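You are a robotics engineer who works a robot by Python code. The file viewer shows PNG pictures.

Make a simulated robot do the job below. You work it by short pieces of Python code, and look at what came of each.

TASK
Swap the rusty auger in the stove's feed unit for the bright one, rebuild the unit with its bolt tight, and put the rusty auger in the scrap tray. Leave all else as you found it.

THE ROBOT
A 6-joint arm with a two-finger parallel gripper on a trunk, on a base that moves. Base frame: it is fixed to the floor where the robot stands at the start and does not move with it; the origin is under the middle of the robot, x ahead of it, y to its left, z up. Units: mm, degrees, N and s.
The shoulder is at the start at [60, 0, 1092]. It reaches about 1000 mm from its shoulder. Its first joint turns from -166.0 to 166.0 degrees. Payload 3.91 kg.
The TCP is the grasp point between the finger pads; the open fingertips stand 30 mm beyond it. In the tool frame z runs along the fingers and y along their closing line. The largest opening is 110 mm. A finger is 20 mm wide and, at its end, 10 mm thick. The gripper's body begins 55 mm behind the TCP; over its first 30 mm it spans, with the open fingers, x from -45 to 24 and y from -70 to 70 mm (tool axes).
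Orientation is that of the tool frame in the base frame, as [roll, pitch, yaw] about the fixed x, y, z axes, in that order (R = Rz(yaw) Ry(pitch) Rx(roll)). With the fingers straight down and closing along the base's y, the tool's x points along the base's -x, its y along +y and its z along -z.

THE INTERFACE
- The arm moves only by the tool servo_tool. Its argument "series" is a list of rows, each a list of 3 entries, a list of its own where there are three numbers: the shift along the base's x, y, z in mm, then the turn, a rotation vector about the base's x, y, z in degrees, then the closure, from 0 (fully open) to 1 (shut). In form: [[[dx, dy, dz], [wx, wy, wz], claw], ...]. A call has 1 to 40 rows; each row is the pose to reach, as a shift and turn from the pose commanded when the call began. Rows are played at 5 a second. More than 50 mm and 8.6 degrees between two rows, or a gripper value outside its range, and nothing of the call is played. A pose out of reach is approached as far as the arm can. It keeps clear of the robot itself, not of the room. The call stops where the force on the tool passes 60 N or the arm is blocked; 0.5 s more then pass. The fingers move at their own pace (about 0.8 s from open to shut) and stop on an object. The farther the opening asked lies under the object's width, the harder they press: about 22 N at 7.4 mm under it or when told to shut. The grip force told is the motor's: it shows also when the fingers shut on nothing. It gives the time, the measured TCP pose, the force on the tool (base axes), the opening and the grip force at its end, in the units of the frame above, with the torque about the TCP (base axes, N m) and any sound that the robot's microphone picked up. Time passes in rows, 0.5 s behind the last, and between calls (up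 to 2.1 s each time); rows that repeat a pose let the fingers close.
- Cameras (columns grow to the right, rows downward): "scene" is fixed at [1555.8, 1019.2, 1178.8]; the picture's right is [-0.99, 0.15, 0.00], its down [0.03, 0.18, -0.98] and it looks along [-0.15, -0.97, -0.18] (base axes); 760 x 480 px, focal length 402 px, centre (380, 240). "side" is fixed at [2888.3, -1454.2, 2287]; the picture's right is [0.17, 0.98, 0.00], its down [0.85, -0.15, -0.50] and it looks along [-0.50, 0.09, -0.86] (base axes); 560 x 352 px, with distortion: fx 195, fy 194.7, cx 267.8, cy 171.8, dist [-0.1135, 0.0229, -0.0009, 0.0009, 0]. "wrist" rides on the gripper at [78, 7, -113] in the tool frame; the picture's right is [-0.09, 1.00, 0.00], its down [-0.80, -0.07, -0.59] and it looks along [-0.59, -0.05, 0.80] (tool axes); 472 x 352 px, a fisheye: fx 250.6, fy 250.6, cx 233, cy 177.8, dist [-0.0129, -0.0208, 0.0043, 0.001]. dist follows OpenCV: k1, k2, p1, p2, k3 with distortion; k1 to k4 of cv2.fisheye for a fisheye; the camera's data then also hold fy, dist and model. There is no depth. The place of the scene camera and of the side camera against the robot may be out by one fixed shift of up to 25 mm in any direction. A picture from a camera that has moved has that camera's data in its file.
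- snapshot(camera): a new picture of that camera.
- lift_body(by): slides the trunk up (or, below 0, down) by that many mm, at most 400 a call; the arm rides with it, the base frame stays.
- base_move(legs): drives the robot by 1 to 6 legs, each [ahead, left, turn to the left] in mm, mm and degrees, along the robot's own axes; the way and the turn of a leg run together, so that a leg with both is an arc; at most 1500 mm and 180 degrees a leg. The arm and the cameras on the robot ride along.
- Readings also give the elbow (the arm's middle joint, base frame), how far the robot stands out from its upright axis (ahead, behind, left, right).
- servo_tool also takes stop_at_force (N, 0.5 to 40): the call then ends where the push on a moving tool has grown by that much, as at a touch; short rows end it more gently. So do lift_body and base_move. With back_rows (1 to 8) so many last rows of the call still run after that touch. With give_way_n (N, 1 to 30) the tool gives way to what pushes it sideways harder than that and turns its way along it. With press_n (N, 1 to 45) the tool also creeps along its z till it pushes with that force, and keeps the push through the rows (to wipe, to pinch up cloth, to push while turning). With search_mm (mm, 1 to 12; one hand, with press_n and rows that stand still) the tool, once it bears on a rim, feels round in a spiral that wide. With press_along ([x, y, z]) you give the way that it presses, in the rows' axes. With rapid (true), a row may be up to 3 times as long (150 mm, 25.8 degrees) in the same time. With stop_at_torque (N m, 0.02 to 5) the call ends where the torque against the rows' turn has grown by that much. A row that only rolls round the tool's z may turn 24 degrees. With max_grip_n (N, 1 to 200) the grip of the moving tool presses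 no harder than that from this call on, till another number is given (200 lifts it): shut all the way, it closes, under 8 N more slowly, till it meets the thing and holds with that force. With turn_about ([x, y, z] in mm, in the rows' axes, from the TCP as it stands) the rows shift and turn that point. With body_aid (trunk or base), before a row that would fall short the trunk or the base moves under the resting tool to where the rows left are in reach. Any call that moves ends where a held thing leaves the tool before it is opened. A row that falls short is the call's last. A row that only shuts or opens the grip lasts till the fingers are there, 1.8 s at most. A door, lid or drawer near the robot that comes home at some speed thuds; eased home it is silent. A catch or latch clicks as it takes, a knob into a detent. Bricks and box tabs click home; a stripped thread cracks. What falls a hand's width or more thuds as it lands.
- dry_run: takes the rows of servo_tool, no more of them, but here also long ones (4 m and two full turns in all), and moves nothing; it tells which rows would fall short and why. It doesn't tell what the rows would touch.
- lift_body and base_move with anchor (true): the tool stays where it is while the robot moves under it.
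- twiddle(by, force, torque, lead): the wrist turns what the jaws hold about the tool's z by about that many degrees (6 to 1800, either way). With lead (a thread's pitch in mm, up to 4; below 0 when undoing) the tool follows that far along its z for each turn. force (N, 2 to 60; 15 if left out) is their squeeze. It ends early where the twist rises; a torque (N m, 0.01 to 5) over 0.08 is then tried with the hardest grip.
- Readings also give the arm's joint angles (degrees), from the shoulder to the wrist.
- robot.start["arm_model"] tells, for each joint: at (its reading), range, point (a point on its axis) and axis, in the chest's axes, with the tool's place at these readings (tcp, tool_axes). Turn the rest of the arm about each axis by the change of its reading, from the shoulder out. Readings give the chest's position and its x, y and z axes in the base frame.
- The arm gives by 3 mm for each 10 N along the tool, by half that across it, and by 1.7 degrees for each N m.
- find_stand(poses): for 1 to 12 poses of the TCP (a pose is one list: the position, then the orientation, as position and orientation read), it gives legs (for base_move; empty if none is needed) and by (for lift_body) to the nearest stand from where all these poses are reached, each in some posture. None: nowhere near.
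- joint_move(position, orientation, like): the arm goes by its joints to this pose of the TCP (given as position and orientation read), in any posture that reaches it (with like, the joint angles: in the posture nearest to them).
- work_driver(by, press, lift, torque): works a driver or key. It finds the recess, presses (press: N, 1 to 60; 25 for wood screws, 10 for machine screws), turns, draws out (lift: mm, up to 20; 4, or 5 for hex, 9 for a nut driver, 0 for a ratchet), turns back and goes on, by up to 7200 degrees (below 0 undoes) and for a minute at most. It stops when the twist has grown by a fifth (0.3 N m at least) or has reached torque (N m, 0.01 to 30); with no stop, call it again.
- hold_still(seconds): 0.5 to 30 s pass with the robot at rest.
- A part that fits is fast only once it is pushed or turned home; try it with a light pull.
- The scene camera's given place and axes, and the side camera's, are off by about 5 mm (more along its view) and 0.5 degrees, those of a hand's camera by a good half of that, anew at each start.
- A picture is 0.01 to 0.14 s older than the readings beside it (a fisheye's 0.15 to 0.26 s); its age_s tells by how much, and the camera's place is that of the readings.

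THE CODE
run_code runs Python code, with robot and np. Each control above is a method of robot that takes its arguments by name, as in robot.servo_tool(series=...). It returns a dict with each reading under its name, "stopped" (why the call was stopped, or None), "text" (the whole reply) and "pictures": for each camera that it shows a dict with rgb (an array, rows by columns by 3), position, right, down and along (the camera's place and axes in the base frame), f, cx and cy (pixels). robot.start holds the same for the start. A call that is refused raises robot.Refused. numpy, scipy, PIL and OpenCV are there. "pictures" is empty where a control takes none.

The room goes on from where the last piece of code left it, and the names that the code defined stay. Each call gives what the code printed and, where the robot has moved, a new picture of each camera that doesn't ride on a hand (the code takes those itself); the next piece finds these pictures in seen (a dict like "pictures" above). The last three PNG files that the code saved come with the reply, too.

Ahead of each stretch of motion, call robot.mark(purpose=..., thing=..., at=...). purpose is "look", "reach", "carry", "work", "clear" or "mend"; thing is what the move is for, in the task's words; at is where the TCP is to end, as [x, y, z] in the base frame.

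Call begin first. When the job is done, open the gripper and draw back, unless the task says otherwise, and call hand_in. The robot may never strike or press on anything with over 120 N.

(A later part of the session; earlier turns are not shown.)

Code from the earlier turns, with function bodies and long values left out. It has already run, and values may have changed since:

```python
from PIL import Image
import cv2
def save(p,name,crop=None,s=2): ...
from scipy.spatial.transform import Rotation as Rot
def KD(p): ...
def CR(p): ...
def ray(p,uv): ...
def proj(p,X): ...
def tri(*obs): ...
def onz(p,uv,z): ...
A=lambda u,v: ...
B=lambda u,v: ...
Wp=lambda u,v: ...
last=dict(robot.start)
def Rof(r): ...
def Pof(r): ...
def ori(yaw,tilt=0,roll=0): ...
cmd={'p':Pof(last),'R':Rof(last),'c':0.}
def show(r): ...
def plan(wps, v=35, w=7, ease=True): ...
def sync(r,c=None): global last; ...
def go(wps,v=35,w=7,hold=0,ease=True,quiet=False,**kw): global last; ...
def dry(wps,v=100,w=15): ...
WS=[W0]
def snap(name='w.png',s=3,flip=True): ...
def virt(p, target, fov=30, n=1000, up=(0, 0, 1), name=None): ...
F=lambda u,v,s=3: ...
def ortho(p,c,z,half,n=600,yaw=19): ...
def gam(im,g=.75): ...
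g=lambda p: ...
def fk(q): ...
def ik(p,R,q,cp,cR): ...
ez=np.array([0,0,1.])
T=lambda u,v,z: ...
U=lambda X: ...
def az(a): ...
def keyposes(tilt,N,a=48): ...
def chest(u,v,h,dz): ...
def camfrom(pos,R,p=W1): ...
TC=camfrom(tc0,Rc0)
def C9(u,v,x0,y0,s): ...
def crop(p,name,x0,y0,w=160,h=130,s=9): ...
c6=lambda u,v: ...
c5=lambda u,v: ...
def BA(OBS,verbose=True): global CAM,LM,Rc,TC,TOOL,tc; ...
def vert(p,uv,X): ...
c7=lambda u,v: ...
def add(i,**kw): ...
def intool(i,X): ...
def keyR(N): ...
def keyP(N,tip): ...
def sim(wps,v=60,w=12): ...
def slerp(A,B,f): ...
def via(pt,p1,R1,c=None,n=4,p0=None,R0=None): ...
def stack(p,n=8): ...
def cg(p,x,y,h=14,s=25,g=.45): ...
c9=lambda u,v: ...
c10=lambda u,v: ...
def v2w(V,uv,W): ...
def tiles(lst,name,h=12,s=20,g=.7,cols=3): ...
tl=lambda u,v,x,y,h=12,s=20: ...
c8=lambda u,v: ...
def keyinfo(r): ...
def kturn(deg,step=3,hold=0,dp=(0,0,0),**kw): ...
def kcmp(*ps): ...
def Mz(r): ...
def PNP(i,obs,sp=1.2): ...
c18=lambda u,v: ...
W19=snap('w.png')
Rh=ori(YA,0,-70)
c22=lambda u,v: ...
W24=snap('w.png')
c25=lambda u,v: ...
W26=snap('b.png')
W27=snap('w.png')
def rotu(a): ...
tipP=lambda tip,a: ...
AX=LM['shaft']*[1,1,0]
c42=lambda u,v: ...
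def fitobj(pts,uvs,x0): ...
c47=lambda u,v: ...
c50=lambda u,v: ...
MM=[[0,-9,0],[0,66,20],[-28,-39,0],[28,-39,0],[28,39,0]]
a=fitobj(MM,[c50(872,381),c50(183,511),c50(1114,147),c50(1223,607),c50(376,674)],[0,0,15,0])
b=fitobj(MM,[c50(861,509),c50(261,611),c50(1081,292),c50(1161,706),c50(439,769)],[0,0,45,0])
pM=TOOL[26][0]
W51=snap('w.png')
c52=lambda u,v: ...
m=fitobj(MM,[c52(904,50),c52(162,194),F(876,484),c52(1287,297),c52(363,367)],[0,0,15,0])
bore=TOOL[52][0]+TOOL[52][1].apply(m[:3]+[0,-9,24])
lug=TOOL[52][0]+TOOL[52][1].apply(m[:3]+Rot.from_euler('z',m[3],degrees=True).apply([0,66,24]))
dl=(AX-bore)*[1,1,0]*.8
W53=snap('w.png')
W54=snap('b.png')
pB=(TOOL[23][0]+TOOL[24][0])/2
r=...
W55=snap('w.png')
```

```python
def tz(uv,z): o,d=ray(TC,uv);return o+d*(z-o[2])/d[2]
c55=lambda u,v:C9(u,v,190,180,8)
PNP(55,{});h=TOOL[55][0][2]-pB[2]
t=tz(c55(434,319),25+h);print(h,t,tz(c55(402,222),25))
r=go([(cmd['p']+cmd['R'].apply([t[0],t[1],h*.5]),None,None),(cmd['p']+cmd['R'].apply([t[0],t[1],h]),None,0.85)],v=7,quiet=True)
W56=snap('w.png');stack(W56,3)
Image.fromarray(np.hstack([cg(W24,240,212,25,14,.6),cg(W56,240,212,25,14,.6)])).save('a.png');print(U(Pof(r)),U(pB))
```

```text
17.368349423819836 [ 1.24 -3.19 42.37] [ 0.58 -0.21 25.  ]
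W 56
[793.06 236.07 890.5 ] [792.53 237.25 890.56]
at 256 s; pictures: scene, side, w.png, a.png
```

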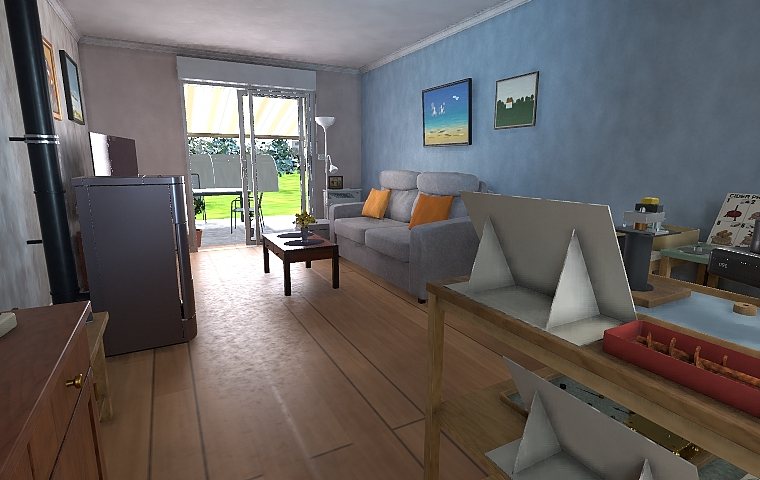

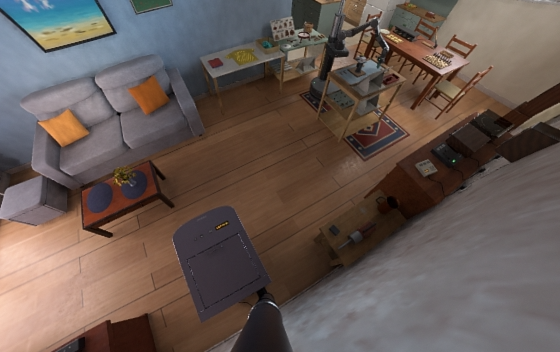

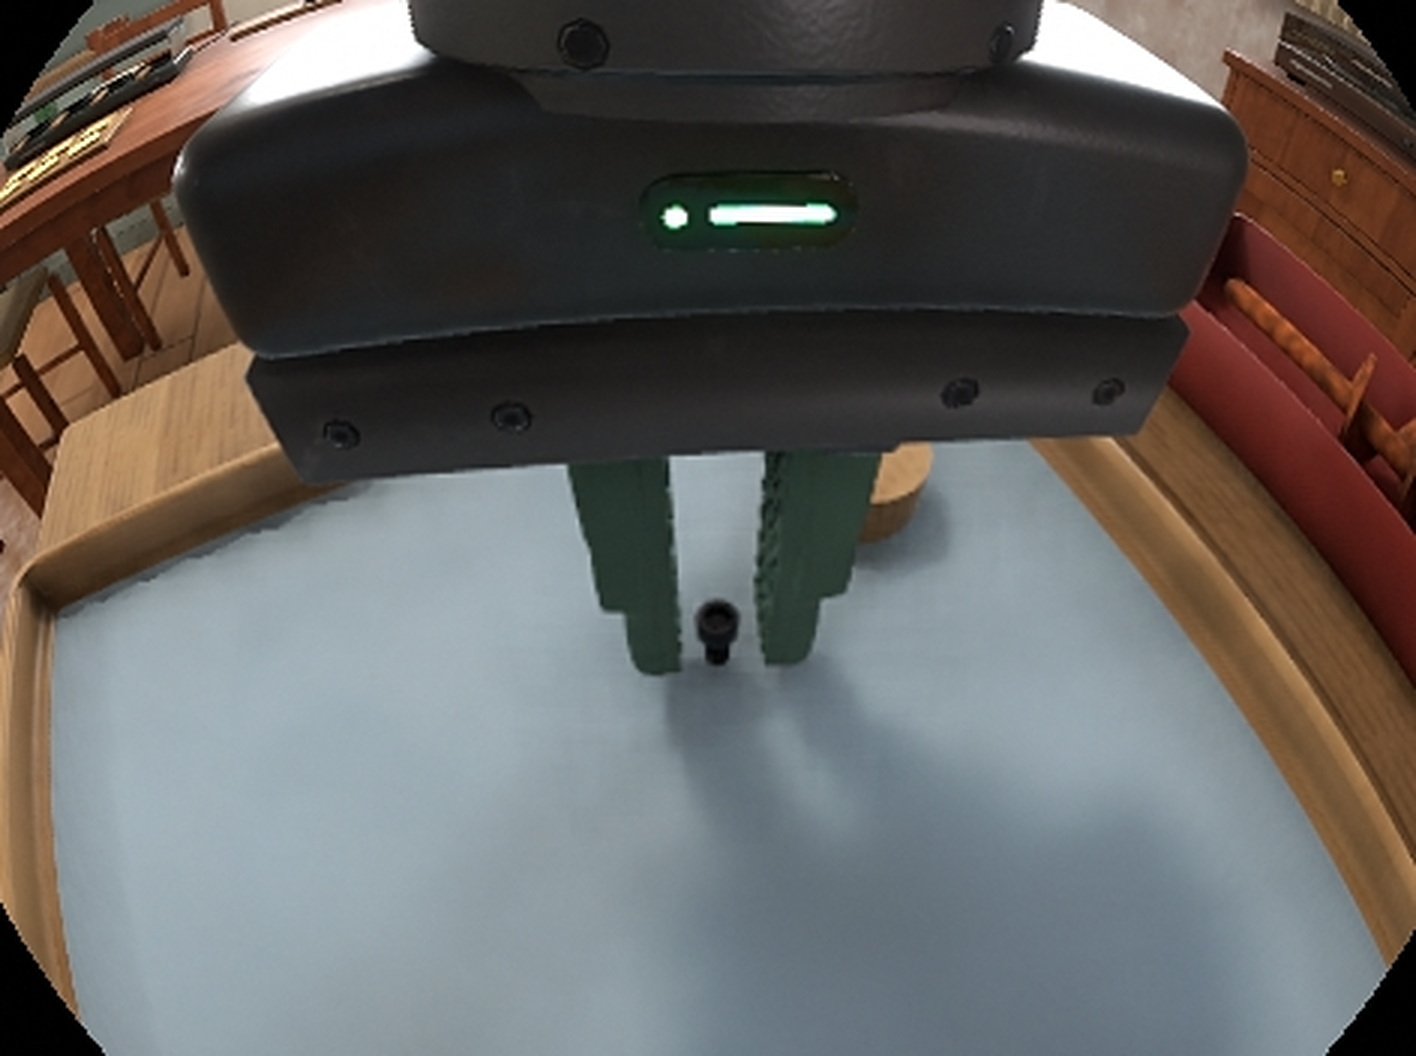

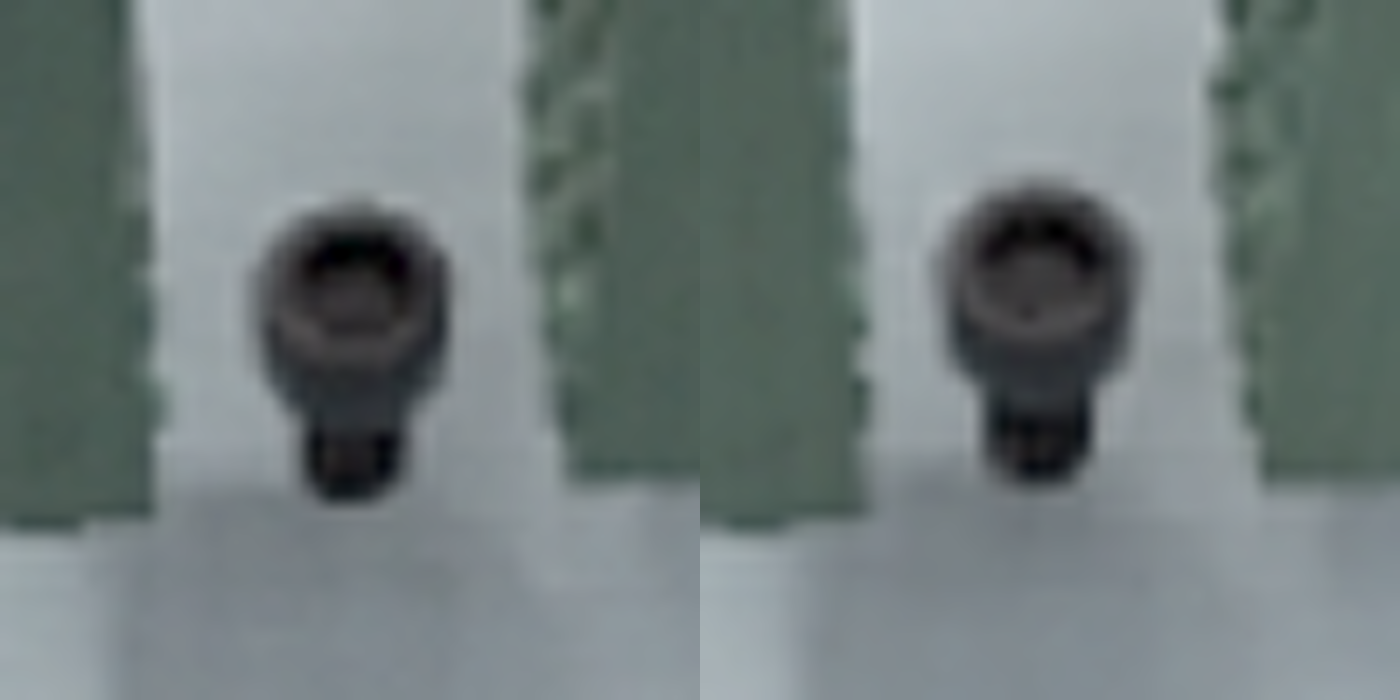

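```python
r=go([(cmd['p']+cmd['R'].apply([-0.2,0.45,0]),None,1)],ease=False)
PO=LM['post']*[1,1,0]
robot.mark(purpose='carry',thing='bolt into the lug',at=list(PO+1076*ez))
if 7<r['grip_width']<10.5:
    r=go([(cmd['p']+50*ez,None,None),(T(760,150,1060),None,None),(T(690,-50,1112),None,None),(T(679,-107,1105),None,None),(PO+1089*ez,None,None)],v=36)
W57=snap('w.png');W57=snap('w.png');stack(W57,3);crop(W57,'a.png',180,170,160,130,9)
```

```text
{'stopped': None, 'position': [672.7, 481.5, 890.8], 'orientation': [179.9, 0.2, -90.8], 'ft_force': [-0.8, -0.7, 0.0], 'moment': [0.0, 0.0, 0.02], 'grip_width': 8.7, 'gripper_force': 22.3, 'joint angles': [-47.3, 60.8, 0.0, 65.6, 0.2, 53.4, -41.9]}
  > joints allow a turn about the tool's z of: [210.0, -130.0]
{'stopped': None, 'position': [678.8, 115.4, 1087.1], 'orientation': [179.9, 0.2, -90.9], 'ft_force': [0.6, 0.6, -0.2], 'moment': [0.01, -0.02, -0.02], 'grip_width': 8.7, 'gripper_force': 21.9, 'joint angles': [-12.7, 28.9, 0.0, 87.3, 0.3, 63.8, -76.5]}
  > joints allow a turn about the tool's z of: [240.0, -90.0]
W 57
W 58
at 260 s; pictures: scene, side, w.png, a.png
```

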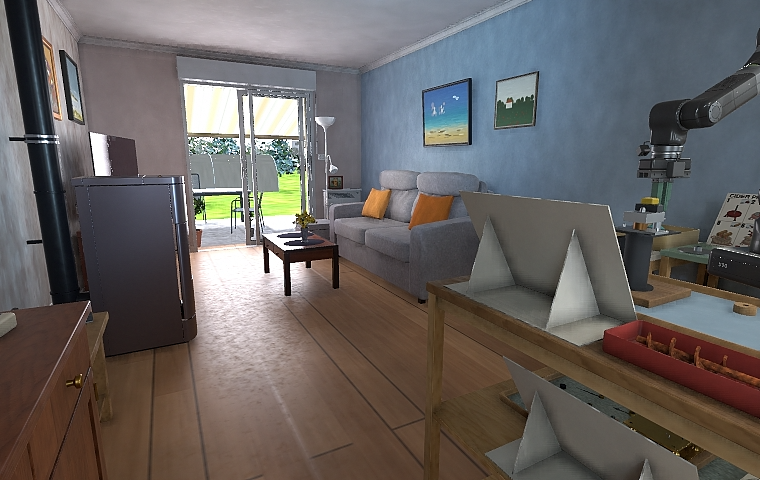

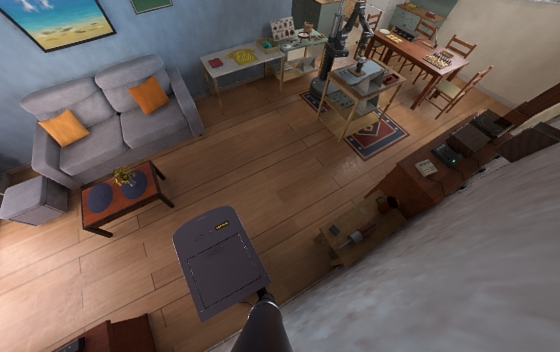

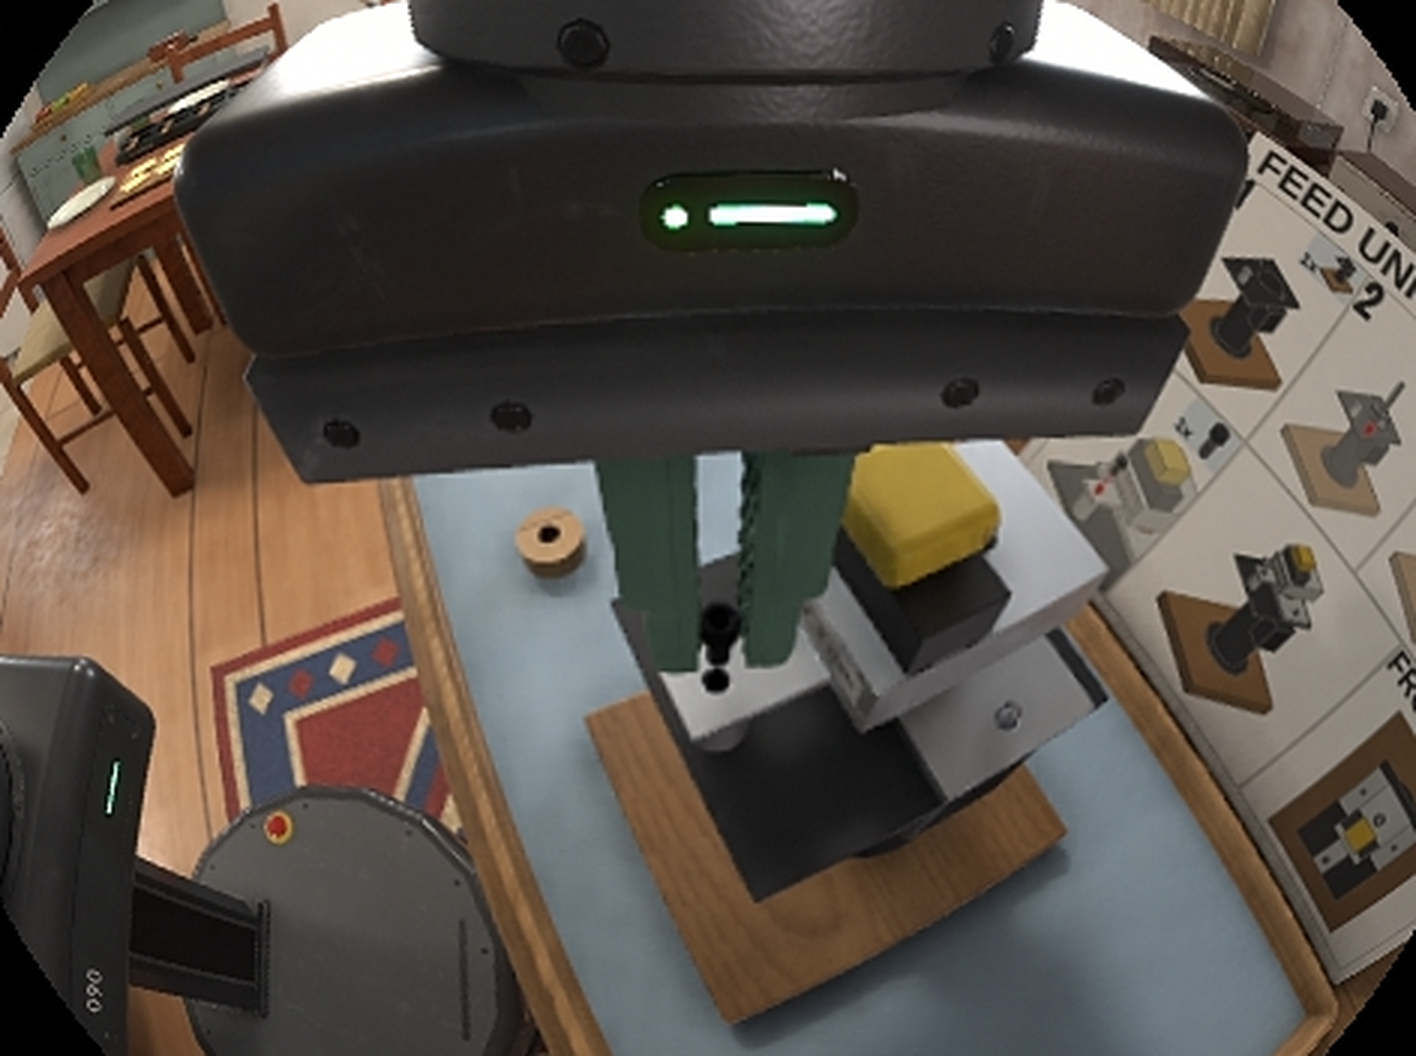

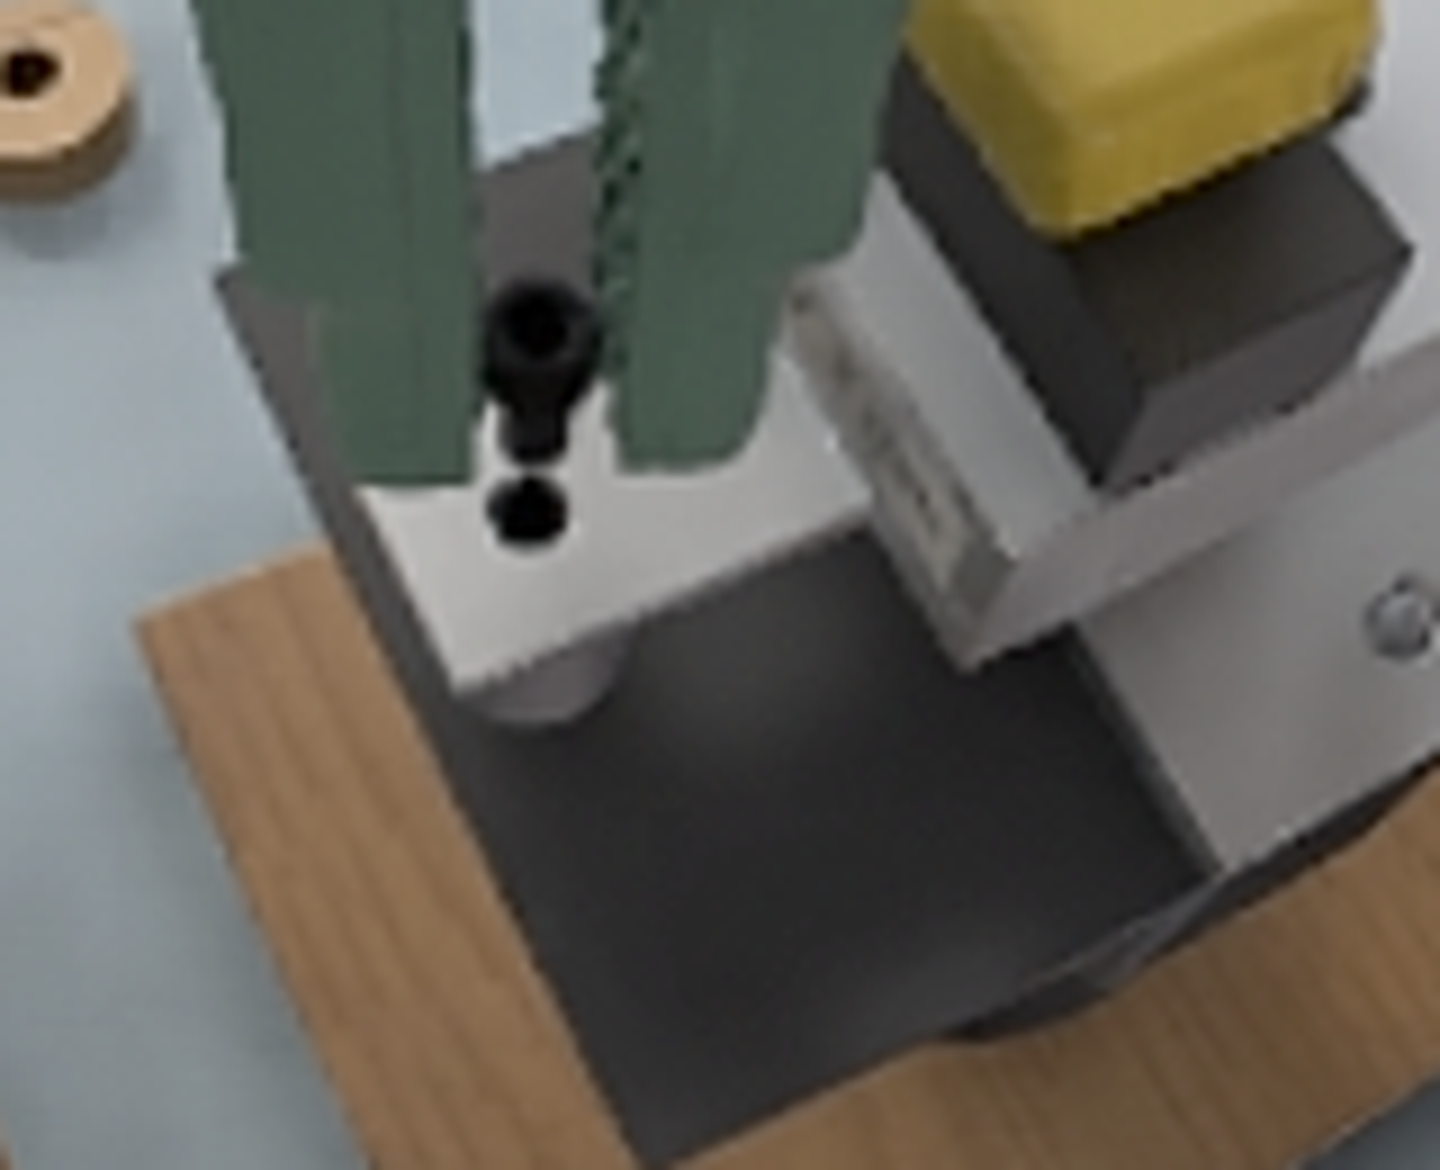

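```python
c58=lambda u,v:C9(u,v,180,170,9)
PNP(58,dict(plNL=c58(213,277),plNR=F(757,901),bNL=c58(131,624),bNR=F(732,1022),bFR=F(1068,829),pinR=F(1010,711),bpNR=c58(1229,872),gbFR=F(1107,569)))
hole=onz(CAM[58],c58(528,513),1039.3);t=intool(58,hole);bt=tz(c58(534,437),43);print(U(hole),t,'post',intool(58,LM['post']),'bolt tip',bt,'head',tz(c58(540,332),25))
dl=cmd['R'].apply([t[0]-bt[0],t[1]-bt[1],0]);print(U(dl))
r=go([(cmd['p']+dl-1.5*ez,None,None),(cmd['p']+dl-16*ez,None,None)],v=1.4,ease=False,stop_at_force=3.5)
print(U(Pof(r)))
W59=snap('w.png');stack(W59,3);crop(W59,'a.png',205,190,70,70,12)
```

```text
pnp [-0.4   1.36  6.48 -0.03  0.09 -0.08] [ 0.27 -0.04  0.41 -0.44 -0.11  0.67  0.76 -0.78  0.27 -0.53 -0.82  0.58  0.06  0.59 -0.54  0.28]
[ 678.9  -111.28 1039.3 ] [ 1.41  0.85 53.65] post [ 2.19  0.82 57.  ] bolt tip [-0.45  0.23 43.  ] head [-0.09 -0.1  25.  ]
[-1.22 -1.53  0.  ]
{'stopped': "stopped in row 10: the force on the tool changed by as much as was asked; the commanded pose now lies on the row's line, as far along as the tool got", 'position': [676.9, 113.2, 1079.1], 'orientation': [-180.0, 0.3, -90.9], 'ft_force': [0.6, 2.4, 0.6], 'moment': [0.02, -0.01, 0.0], 'grip_width': 8.7, 'gripper_force': 21.9, 'joint angles': [-12.5, 29.3, 0.0, 88.2, 0.4, 62.4, -76.7]}
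  > joints allow a turn about the tool's z of: [240.0, -90.0]
  > stopped in row 10: the force on the tool changed by as much as was asked; the commanded pose now lies on the row's line, as far along as the tool got
[ 676.88 -113.34 1079.1 ]
W 59
at 263 s; pictures: scene, side, w.png, a.png
```

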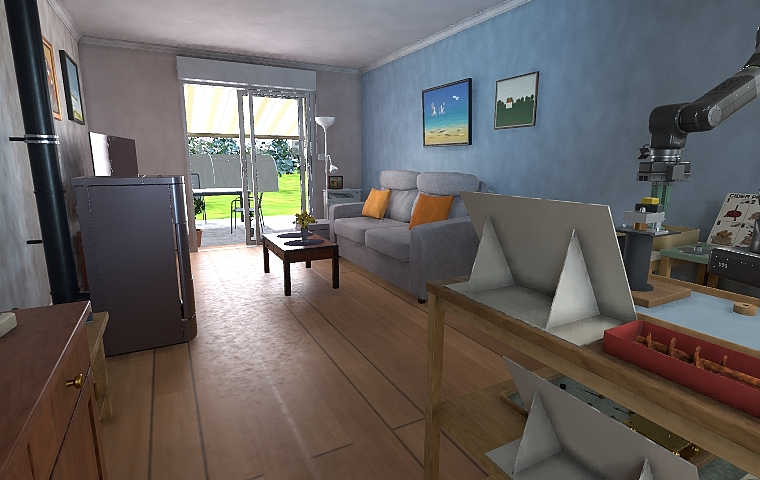

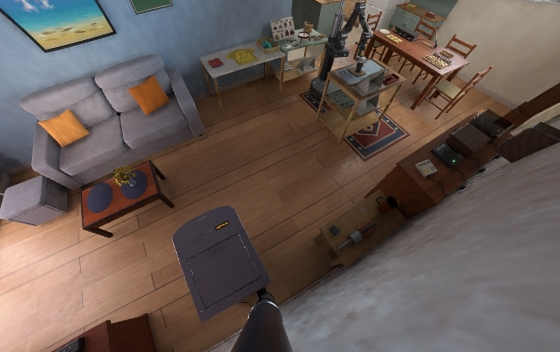

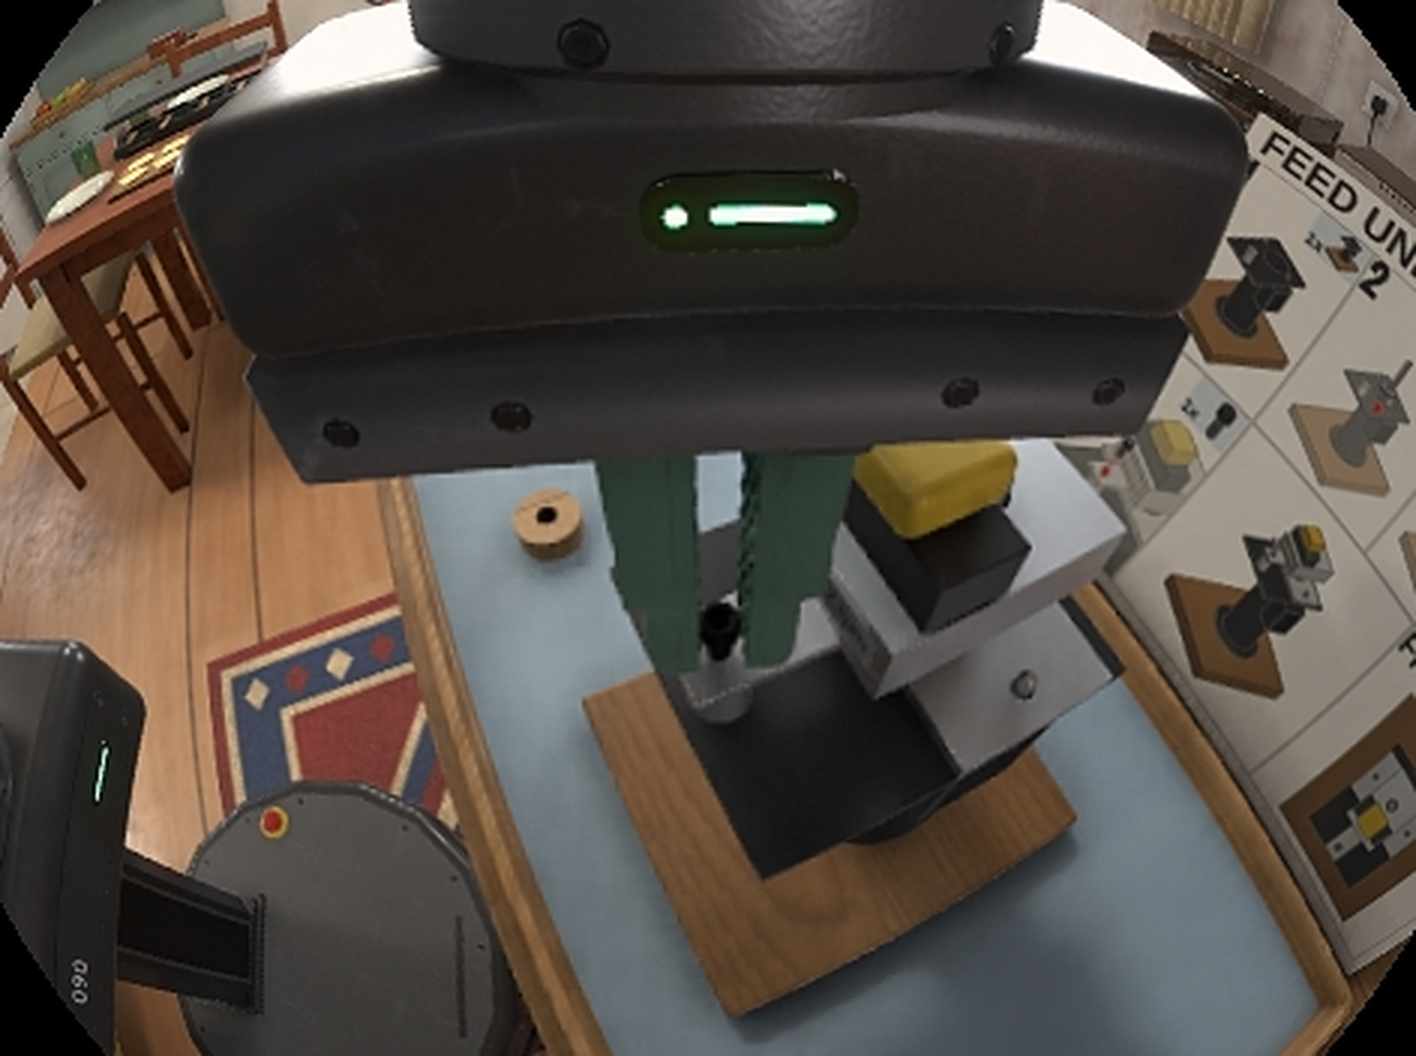

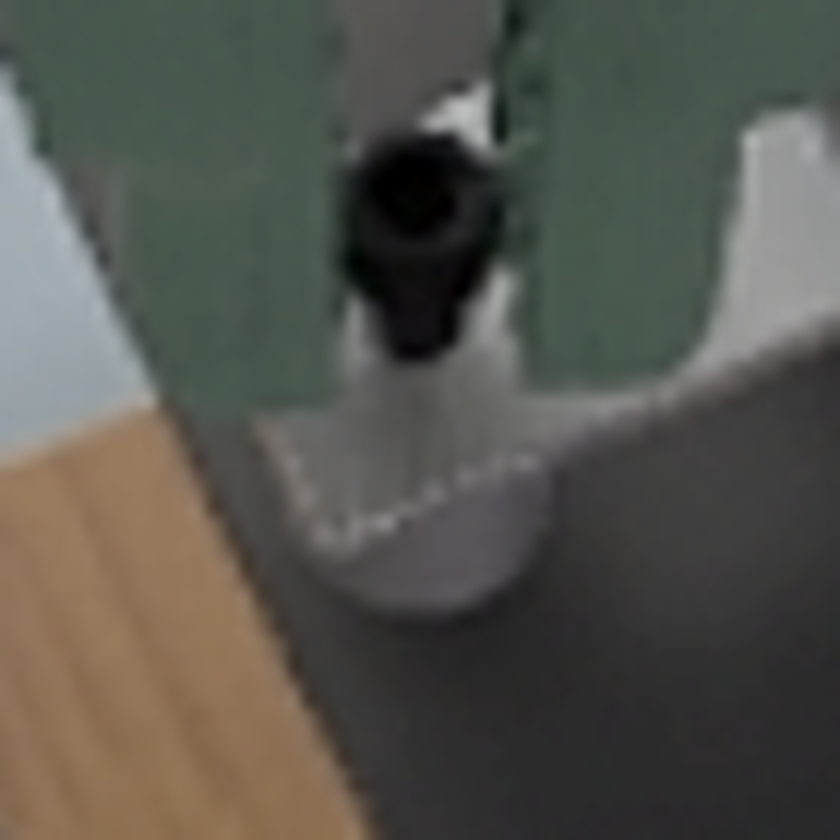

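```python
PNP(59,dict(plNR=F(764,879),bNL=F(582,701),bNR=F(735,1015),bFR=F(1078,818),pinR=F(1026,679),bpNR=F(961,775),gbFR=F(1126,530)))
print(U(TOOL[59][0]),U(TOOL[58][0]),'post',intool(59,LM['post']),U(TOOL[59][1].apply([0,0,100])))
for i in (57,58,59): print(WS[i]['position'],WS[i]['age_s'])
print(cv2.phaseCorrelate(g(WS[57])[20:130,100:280],g(WS[58])[20:130,100:280]),last['chest position'],last['trunk travel left (down, up)'])
print(tz(C9(420,322,205,190,12),39.5))
```

```text
pnp [-0.26 -0.01  2.26 -0.01  0.09 -0.05] [ 0.53 -0.58 -0.29  0.43  0.87 -0.64  0.26  0.12 -0.53 -0.06 -0.86  1.12  0.34 -0.32]
[ 677.33 -113.79 1081.41] [ 680.32 -110.47 1092.95] post [-1.9  -0.74 45.46] [  -0.05    0.55 -100.  ]
[ 672.1   38.2 1199.1] 0.212
[ 672.1   38.2 1199.1] 0.212
[ 670.2   34.7 1192.3] 0.182
((0.00021603907055123273, -0.00993706687794571), 0.9974451677004497) [150.8, 75.0, 1097.1] [-507.0, 33.0]
[-0.05 -0.18 39.5 ]
at 263 s; pictures: none, as the robot has not moved
```

```python
robot.mark(purpose='work',thing='screw the bolt in',at=list(PO+1070.5*ez))
dl=cmd['R'].apply([-1.1,-0.4,0])
r=go([(cmd['p']+dl,None,None)],ease=False,hold=4,press_n=3);print(U(Pof(r)))
W60=snap('w.png')
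if np.linalg.norm(r['mean force'][:2])<3:
    r=robot.servo_tool(series=[[[0,0,0],[0,0,-15.*k],1] for k in range(1,13)],press_n=3);sync(r,1);show(r);print(U(Pof(r)))
W61=snap('w.png')
Image.fromarray(np.hstack([cg(W60,240,220,30,11,.6),cg(W61,240,220,30,11,.6)])).save('a.png')
```

```text
{'stopped': None, 'position': [677.7, 114.9, 1076.6], 'orientation': [-180.0, 0.3, -90.9], 'ft_force': [0.6, 1.3, -0.2], 'moment': [0.06, -0.04, -0.02], 'grip_width': 8.7, 'gripper_force': 22.1, 'joint angles': [-12.7, 29.6, 0.0, 88.4, 0.3, 61.9, -76.5]}
  > mean force: [0.2, 0.36, 0.09]
  > joints allow a turn about the tool's z of: [240.0, -90.0]
[ 678.19 -112.   1076.6 ]
W 60
{'stopped': None, 'position': [677.9, 115.7, 1074.7], 'orientation': [-179.8, -0.3, 88.7], 'ft_force': [1.5, 5.3, 3.5], 'moment': [0.12, -0.02, 0.0], 'grip_width': 8.5, 'gripper_force': 21.9, 'joint angles': [-12.7, 29.9, 0.0, 88.3, 0.5, 61.8, 103.8]}
  > joints allow a turn about the tool's z of: [60.0, -270.0]
[ 678.64 -111.31 1074.7 ]
W 61
at 267 s; pictures: scene, side, w.png, a.png
```

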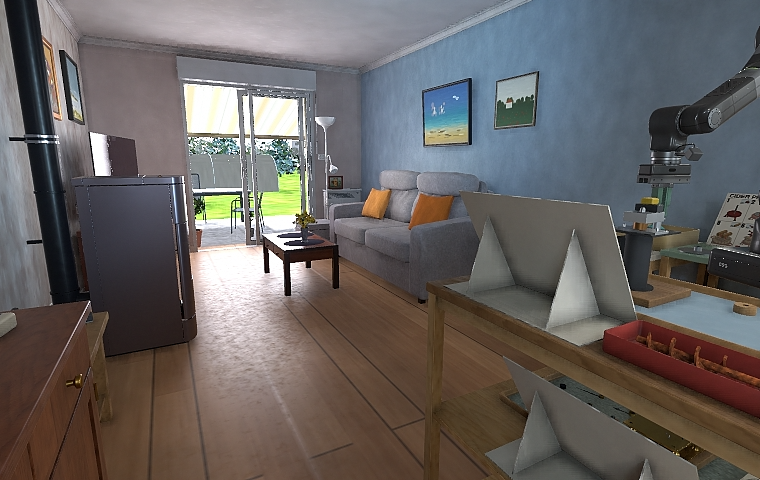

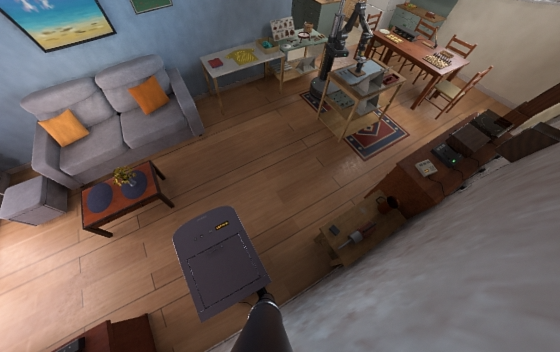

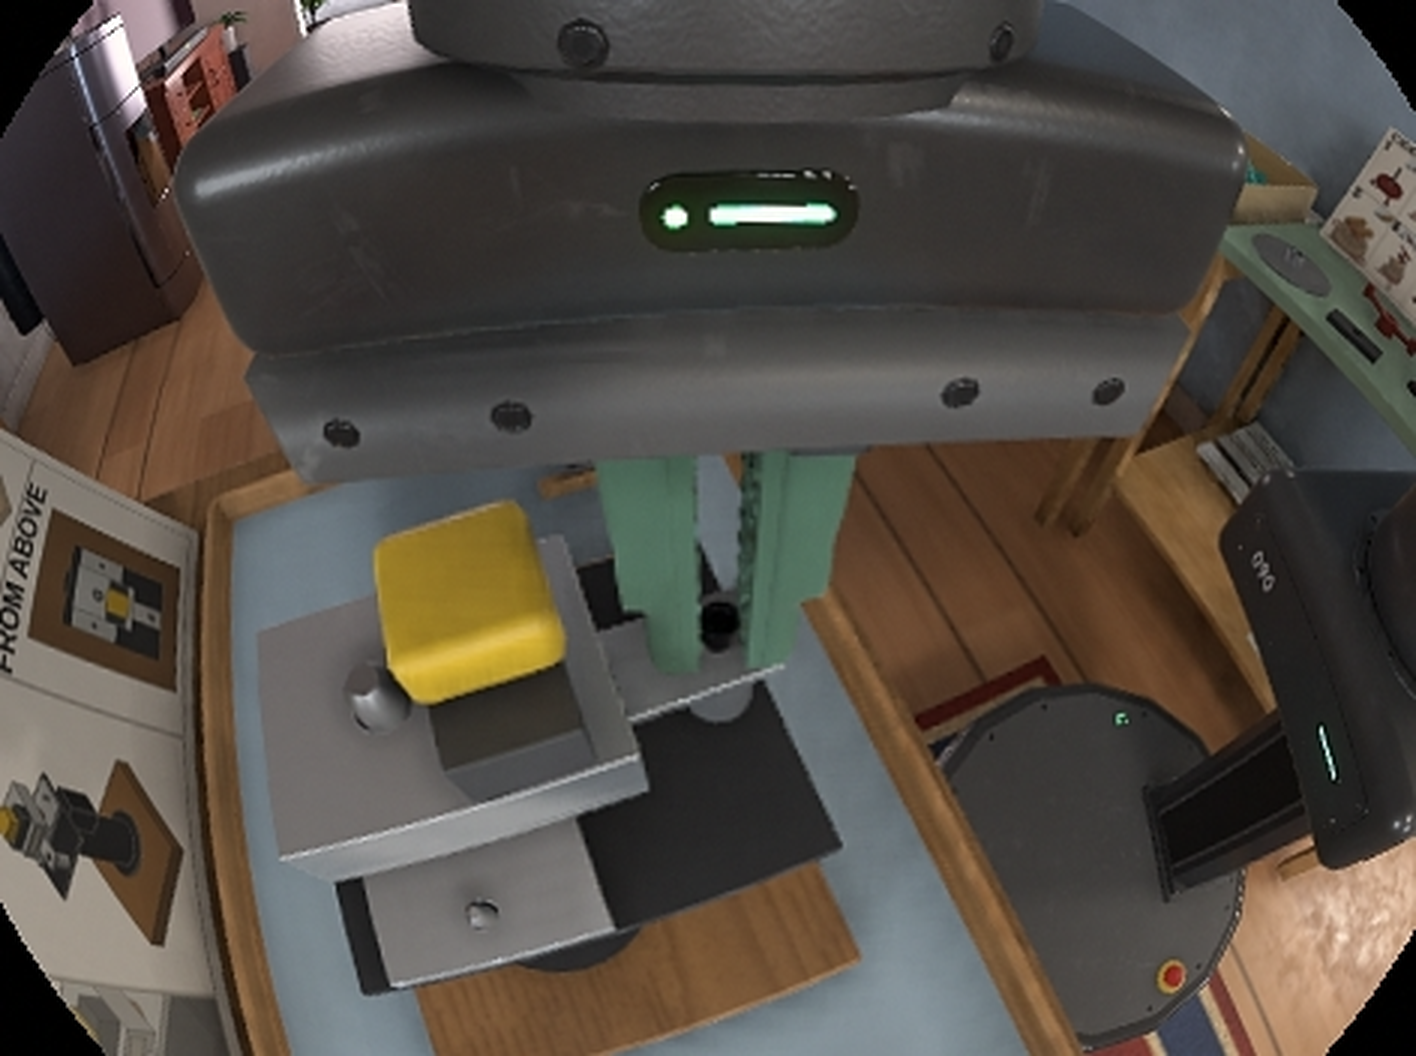

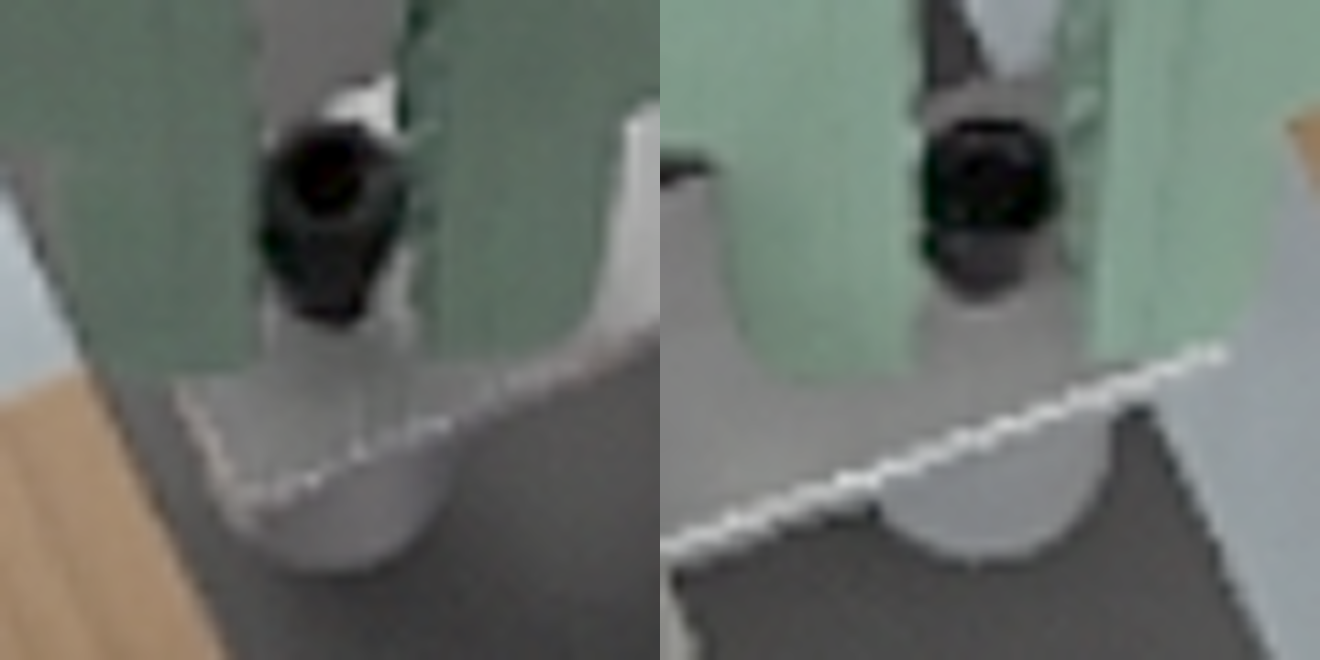

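```python
r=robot.twiddle(by=1800,force=22,lead=1);show(r);sync(r,1-r['grip_width']/110);print(r['time_s'],U(Pof(r)))
W62=snap('w.png');stack(W62,4)
Image.fromarray(np.hstack([cg(W19,240,215,30,11,.5),cg(W62,240,215,30,11,.5)])).save('a.png')
```

```text
{'stopped': None, 'position': [679.0, 114.7, 1071.0], 'orientation': [-178.8, 0.3, 47.2], 'ft_force': [-0.4, 0.0, 0.3], 'moment': [0.0, -0.02, 0.01], 'grip_width': 16.2, 'gripper_force': 0.0, 'joint angles': [-12.5, 30.5, 0.0, 88.0, 0.8, 62.4, 145.0]}
  > mean force: [-0.16, 0.09, -0.38]
  > fingers rolled: 1660.0
  > strokes: 10
329.4 [ 679.35 -112.61 1071.  ]
W 62
at 329 s; pictures: scene, side, w.png, a.png
```

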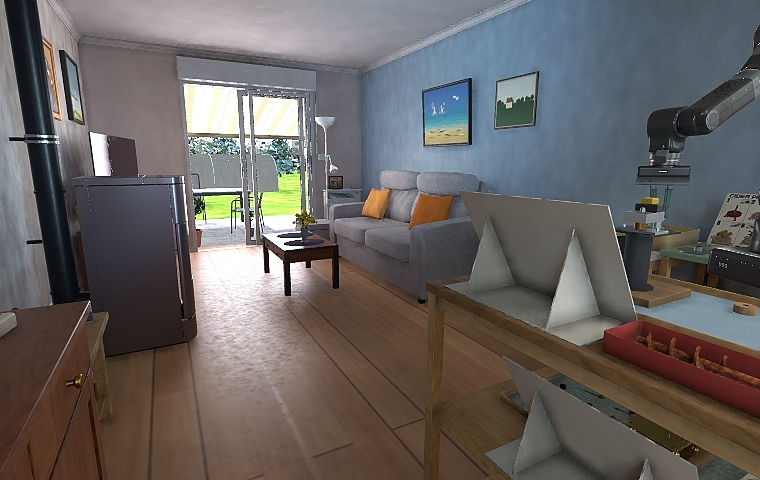

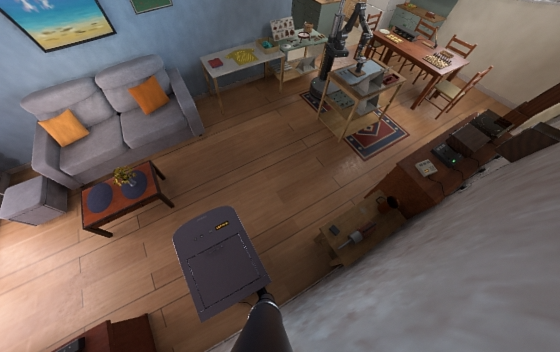

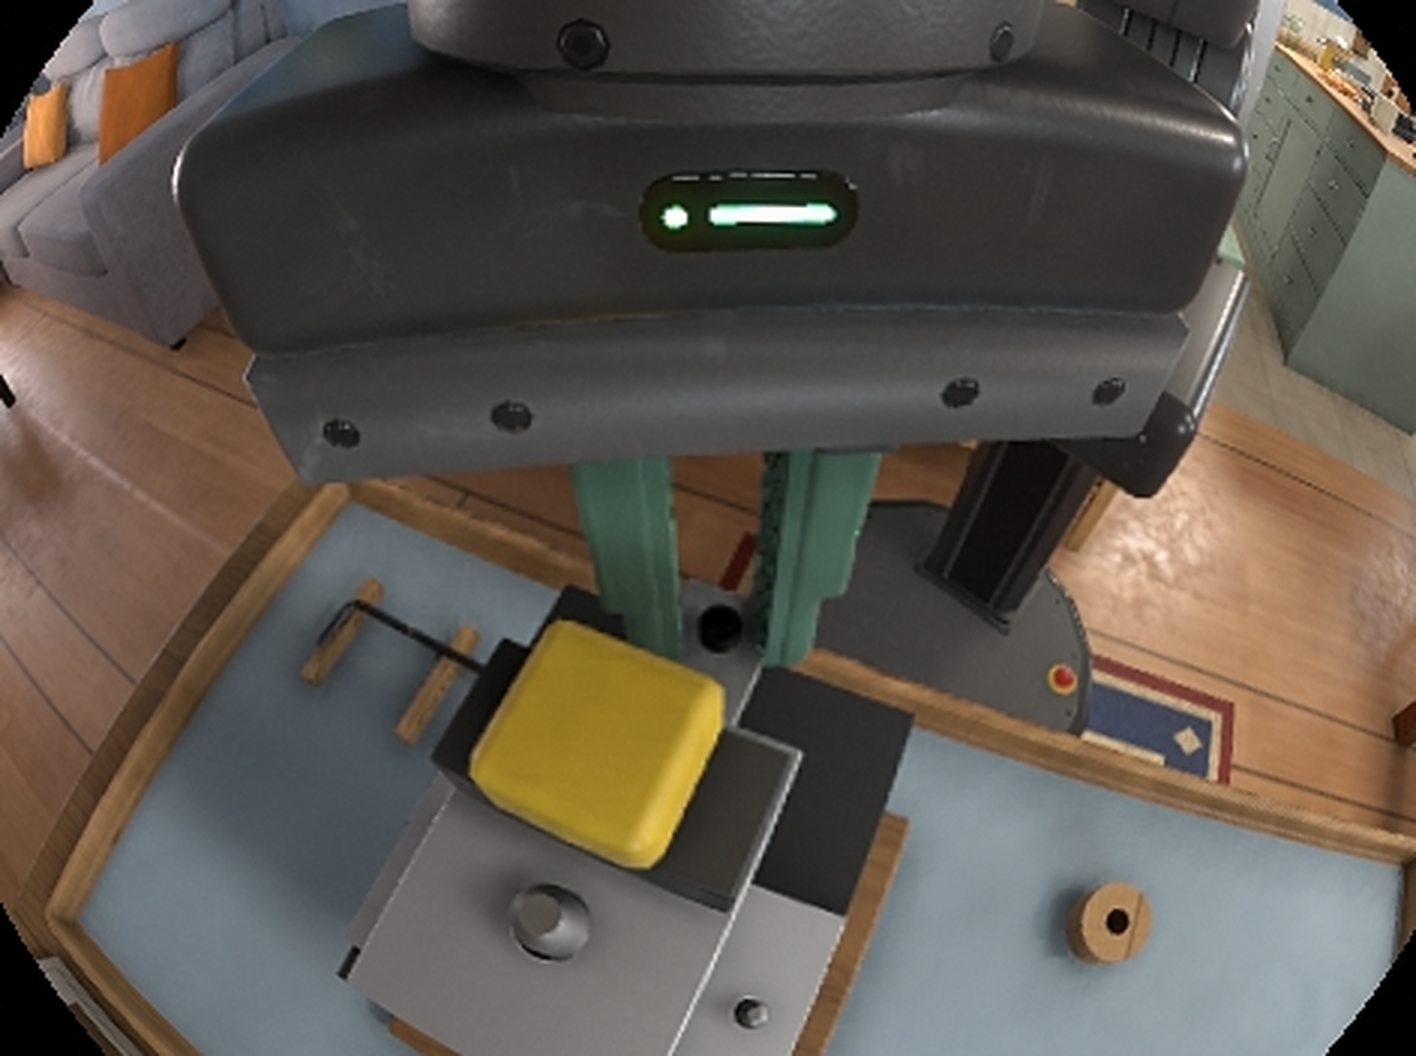

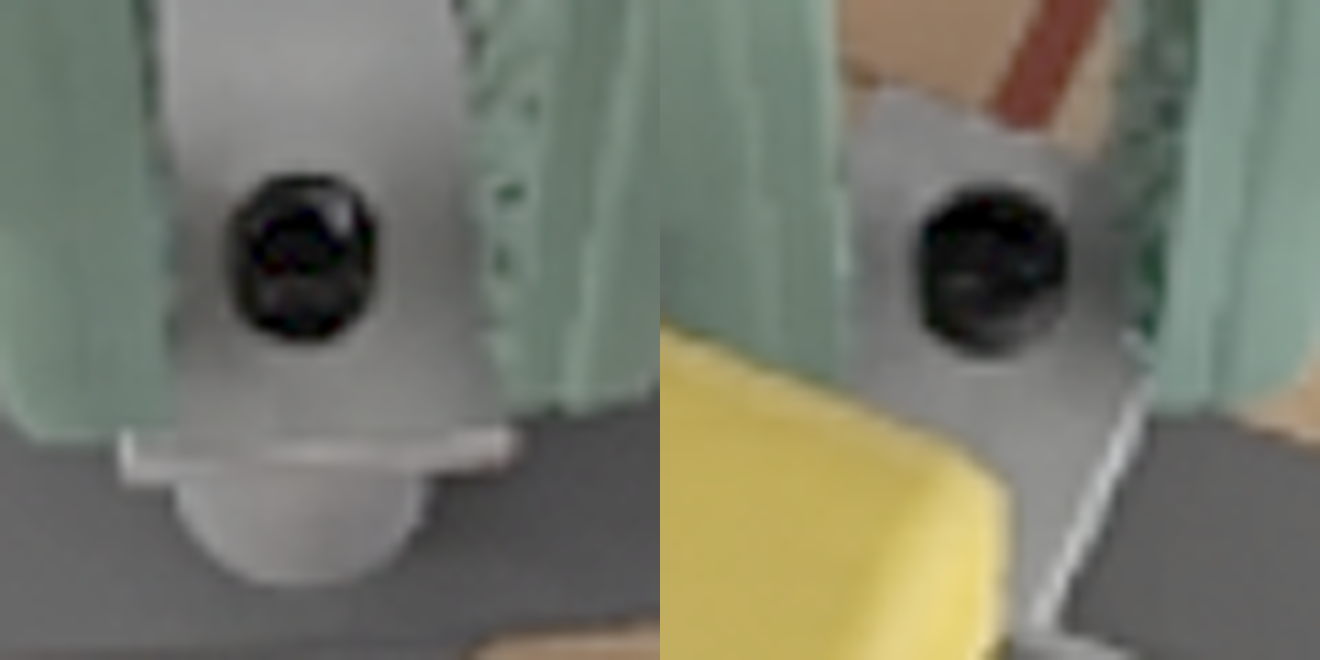

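```python
r=robot.twiddle(by=540,force=22,lead=1);show(r);sync(r,1-r['grip_width']/110);print(r['time_s'],U(Pof(r)))
W63=snap('w.png');stack(W63,4)
Image.fromarray(np.hstack([cg(W62,240,215,30,11,.5),cg(W63,240,215,30,11,.5)])).save('a.png')
```

```text
{'stopped': 'it turns too hard, or the strokes slip, at about 0.14 N m', 'position': [679.1, 114.9, 1071.3], 'orientation': [179.2, -1.6, -160.2], 'ft_force': [0.3, 0.6, 0.4], 'moment': [0.01, 0.03, -0.02], 'grip_width': 16.2, 'gripper_force': 0.1, 'joint angles': [-12.6, 30.8, 0.0, 87.5, 0.7, 63.3, -7.5]}
  > mean force: [-0.34, -0.64, 0.59]
  > fingers rolled: 194.0
  > strokes: 4
  > stopped: it turns too hard, or the strokes slip, at about 0.14 N m
349.8 [ 679.51 -112.45 1071.3 ]
W 63
at 350 s; pictures: scene, side, w.png, a.png
```

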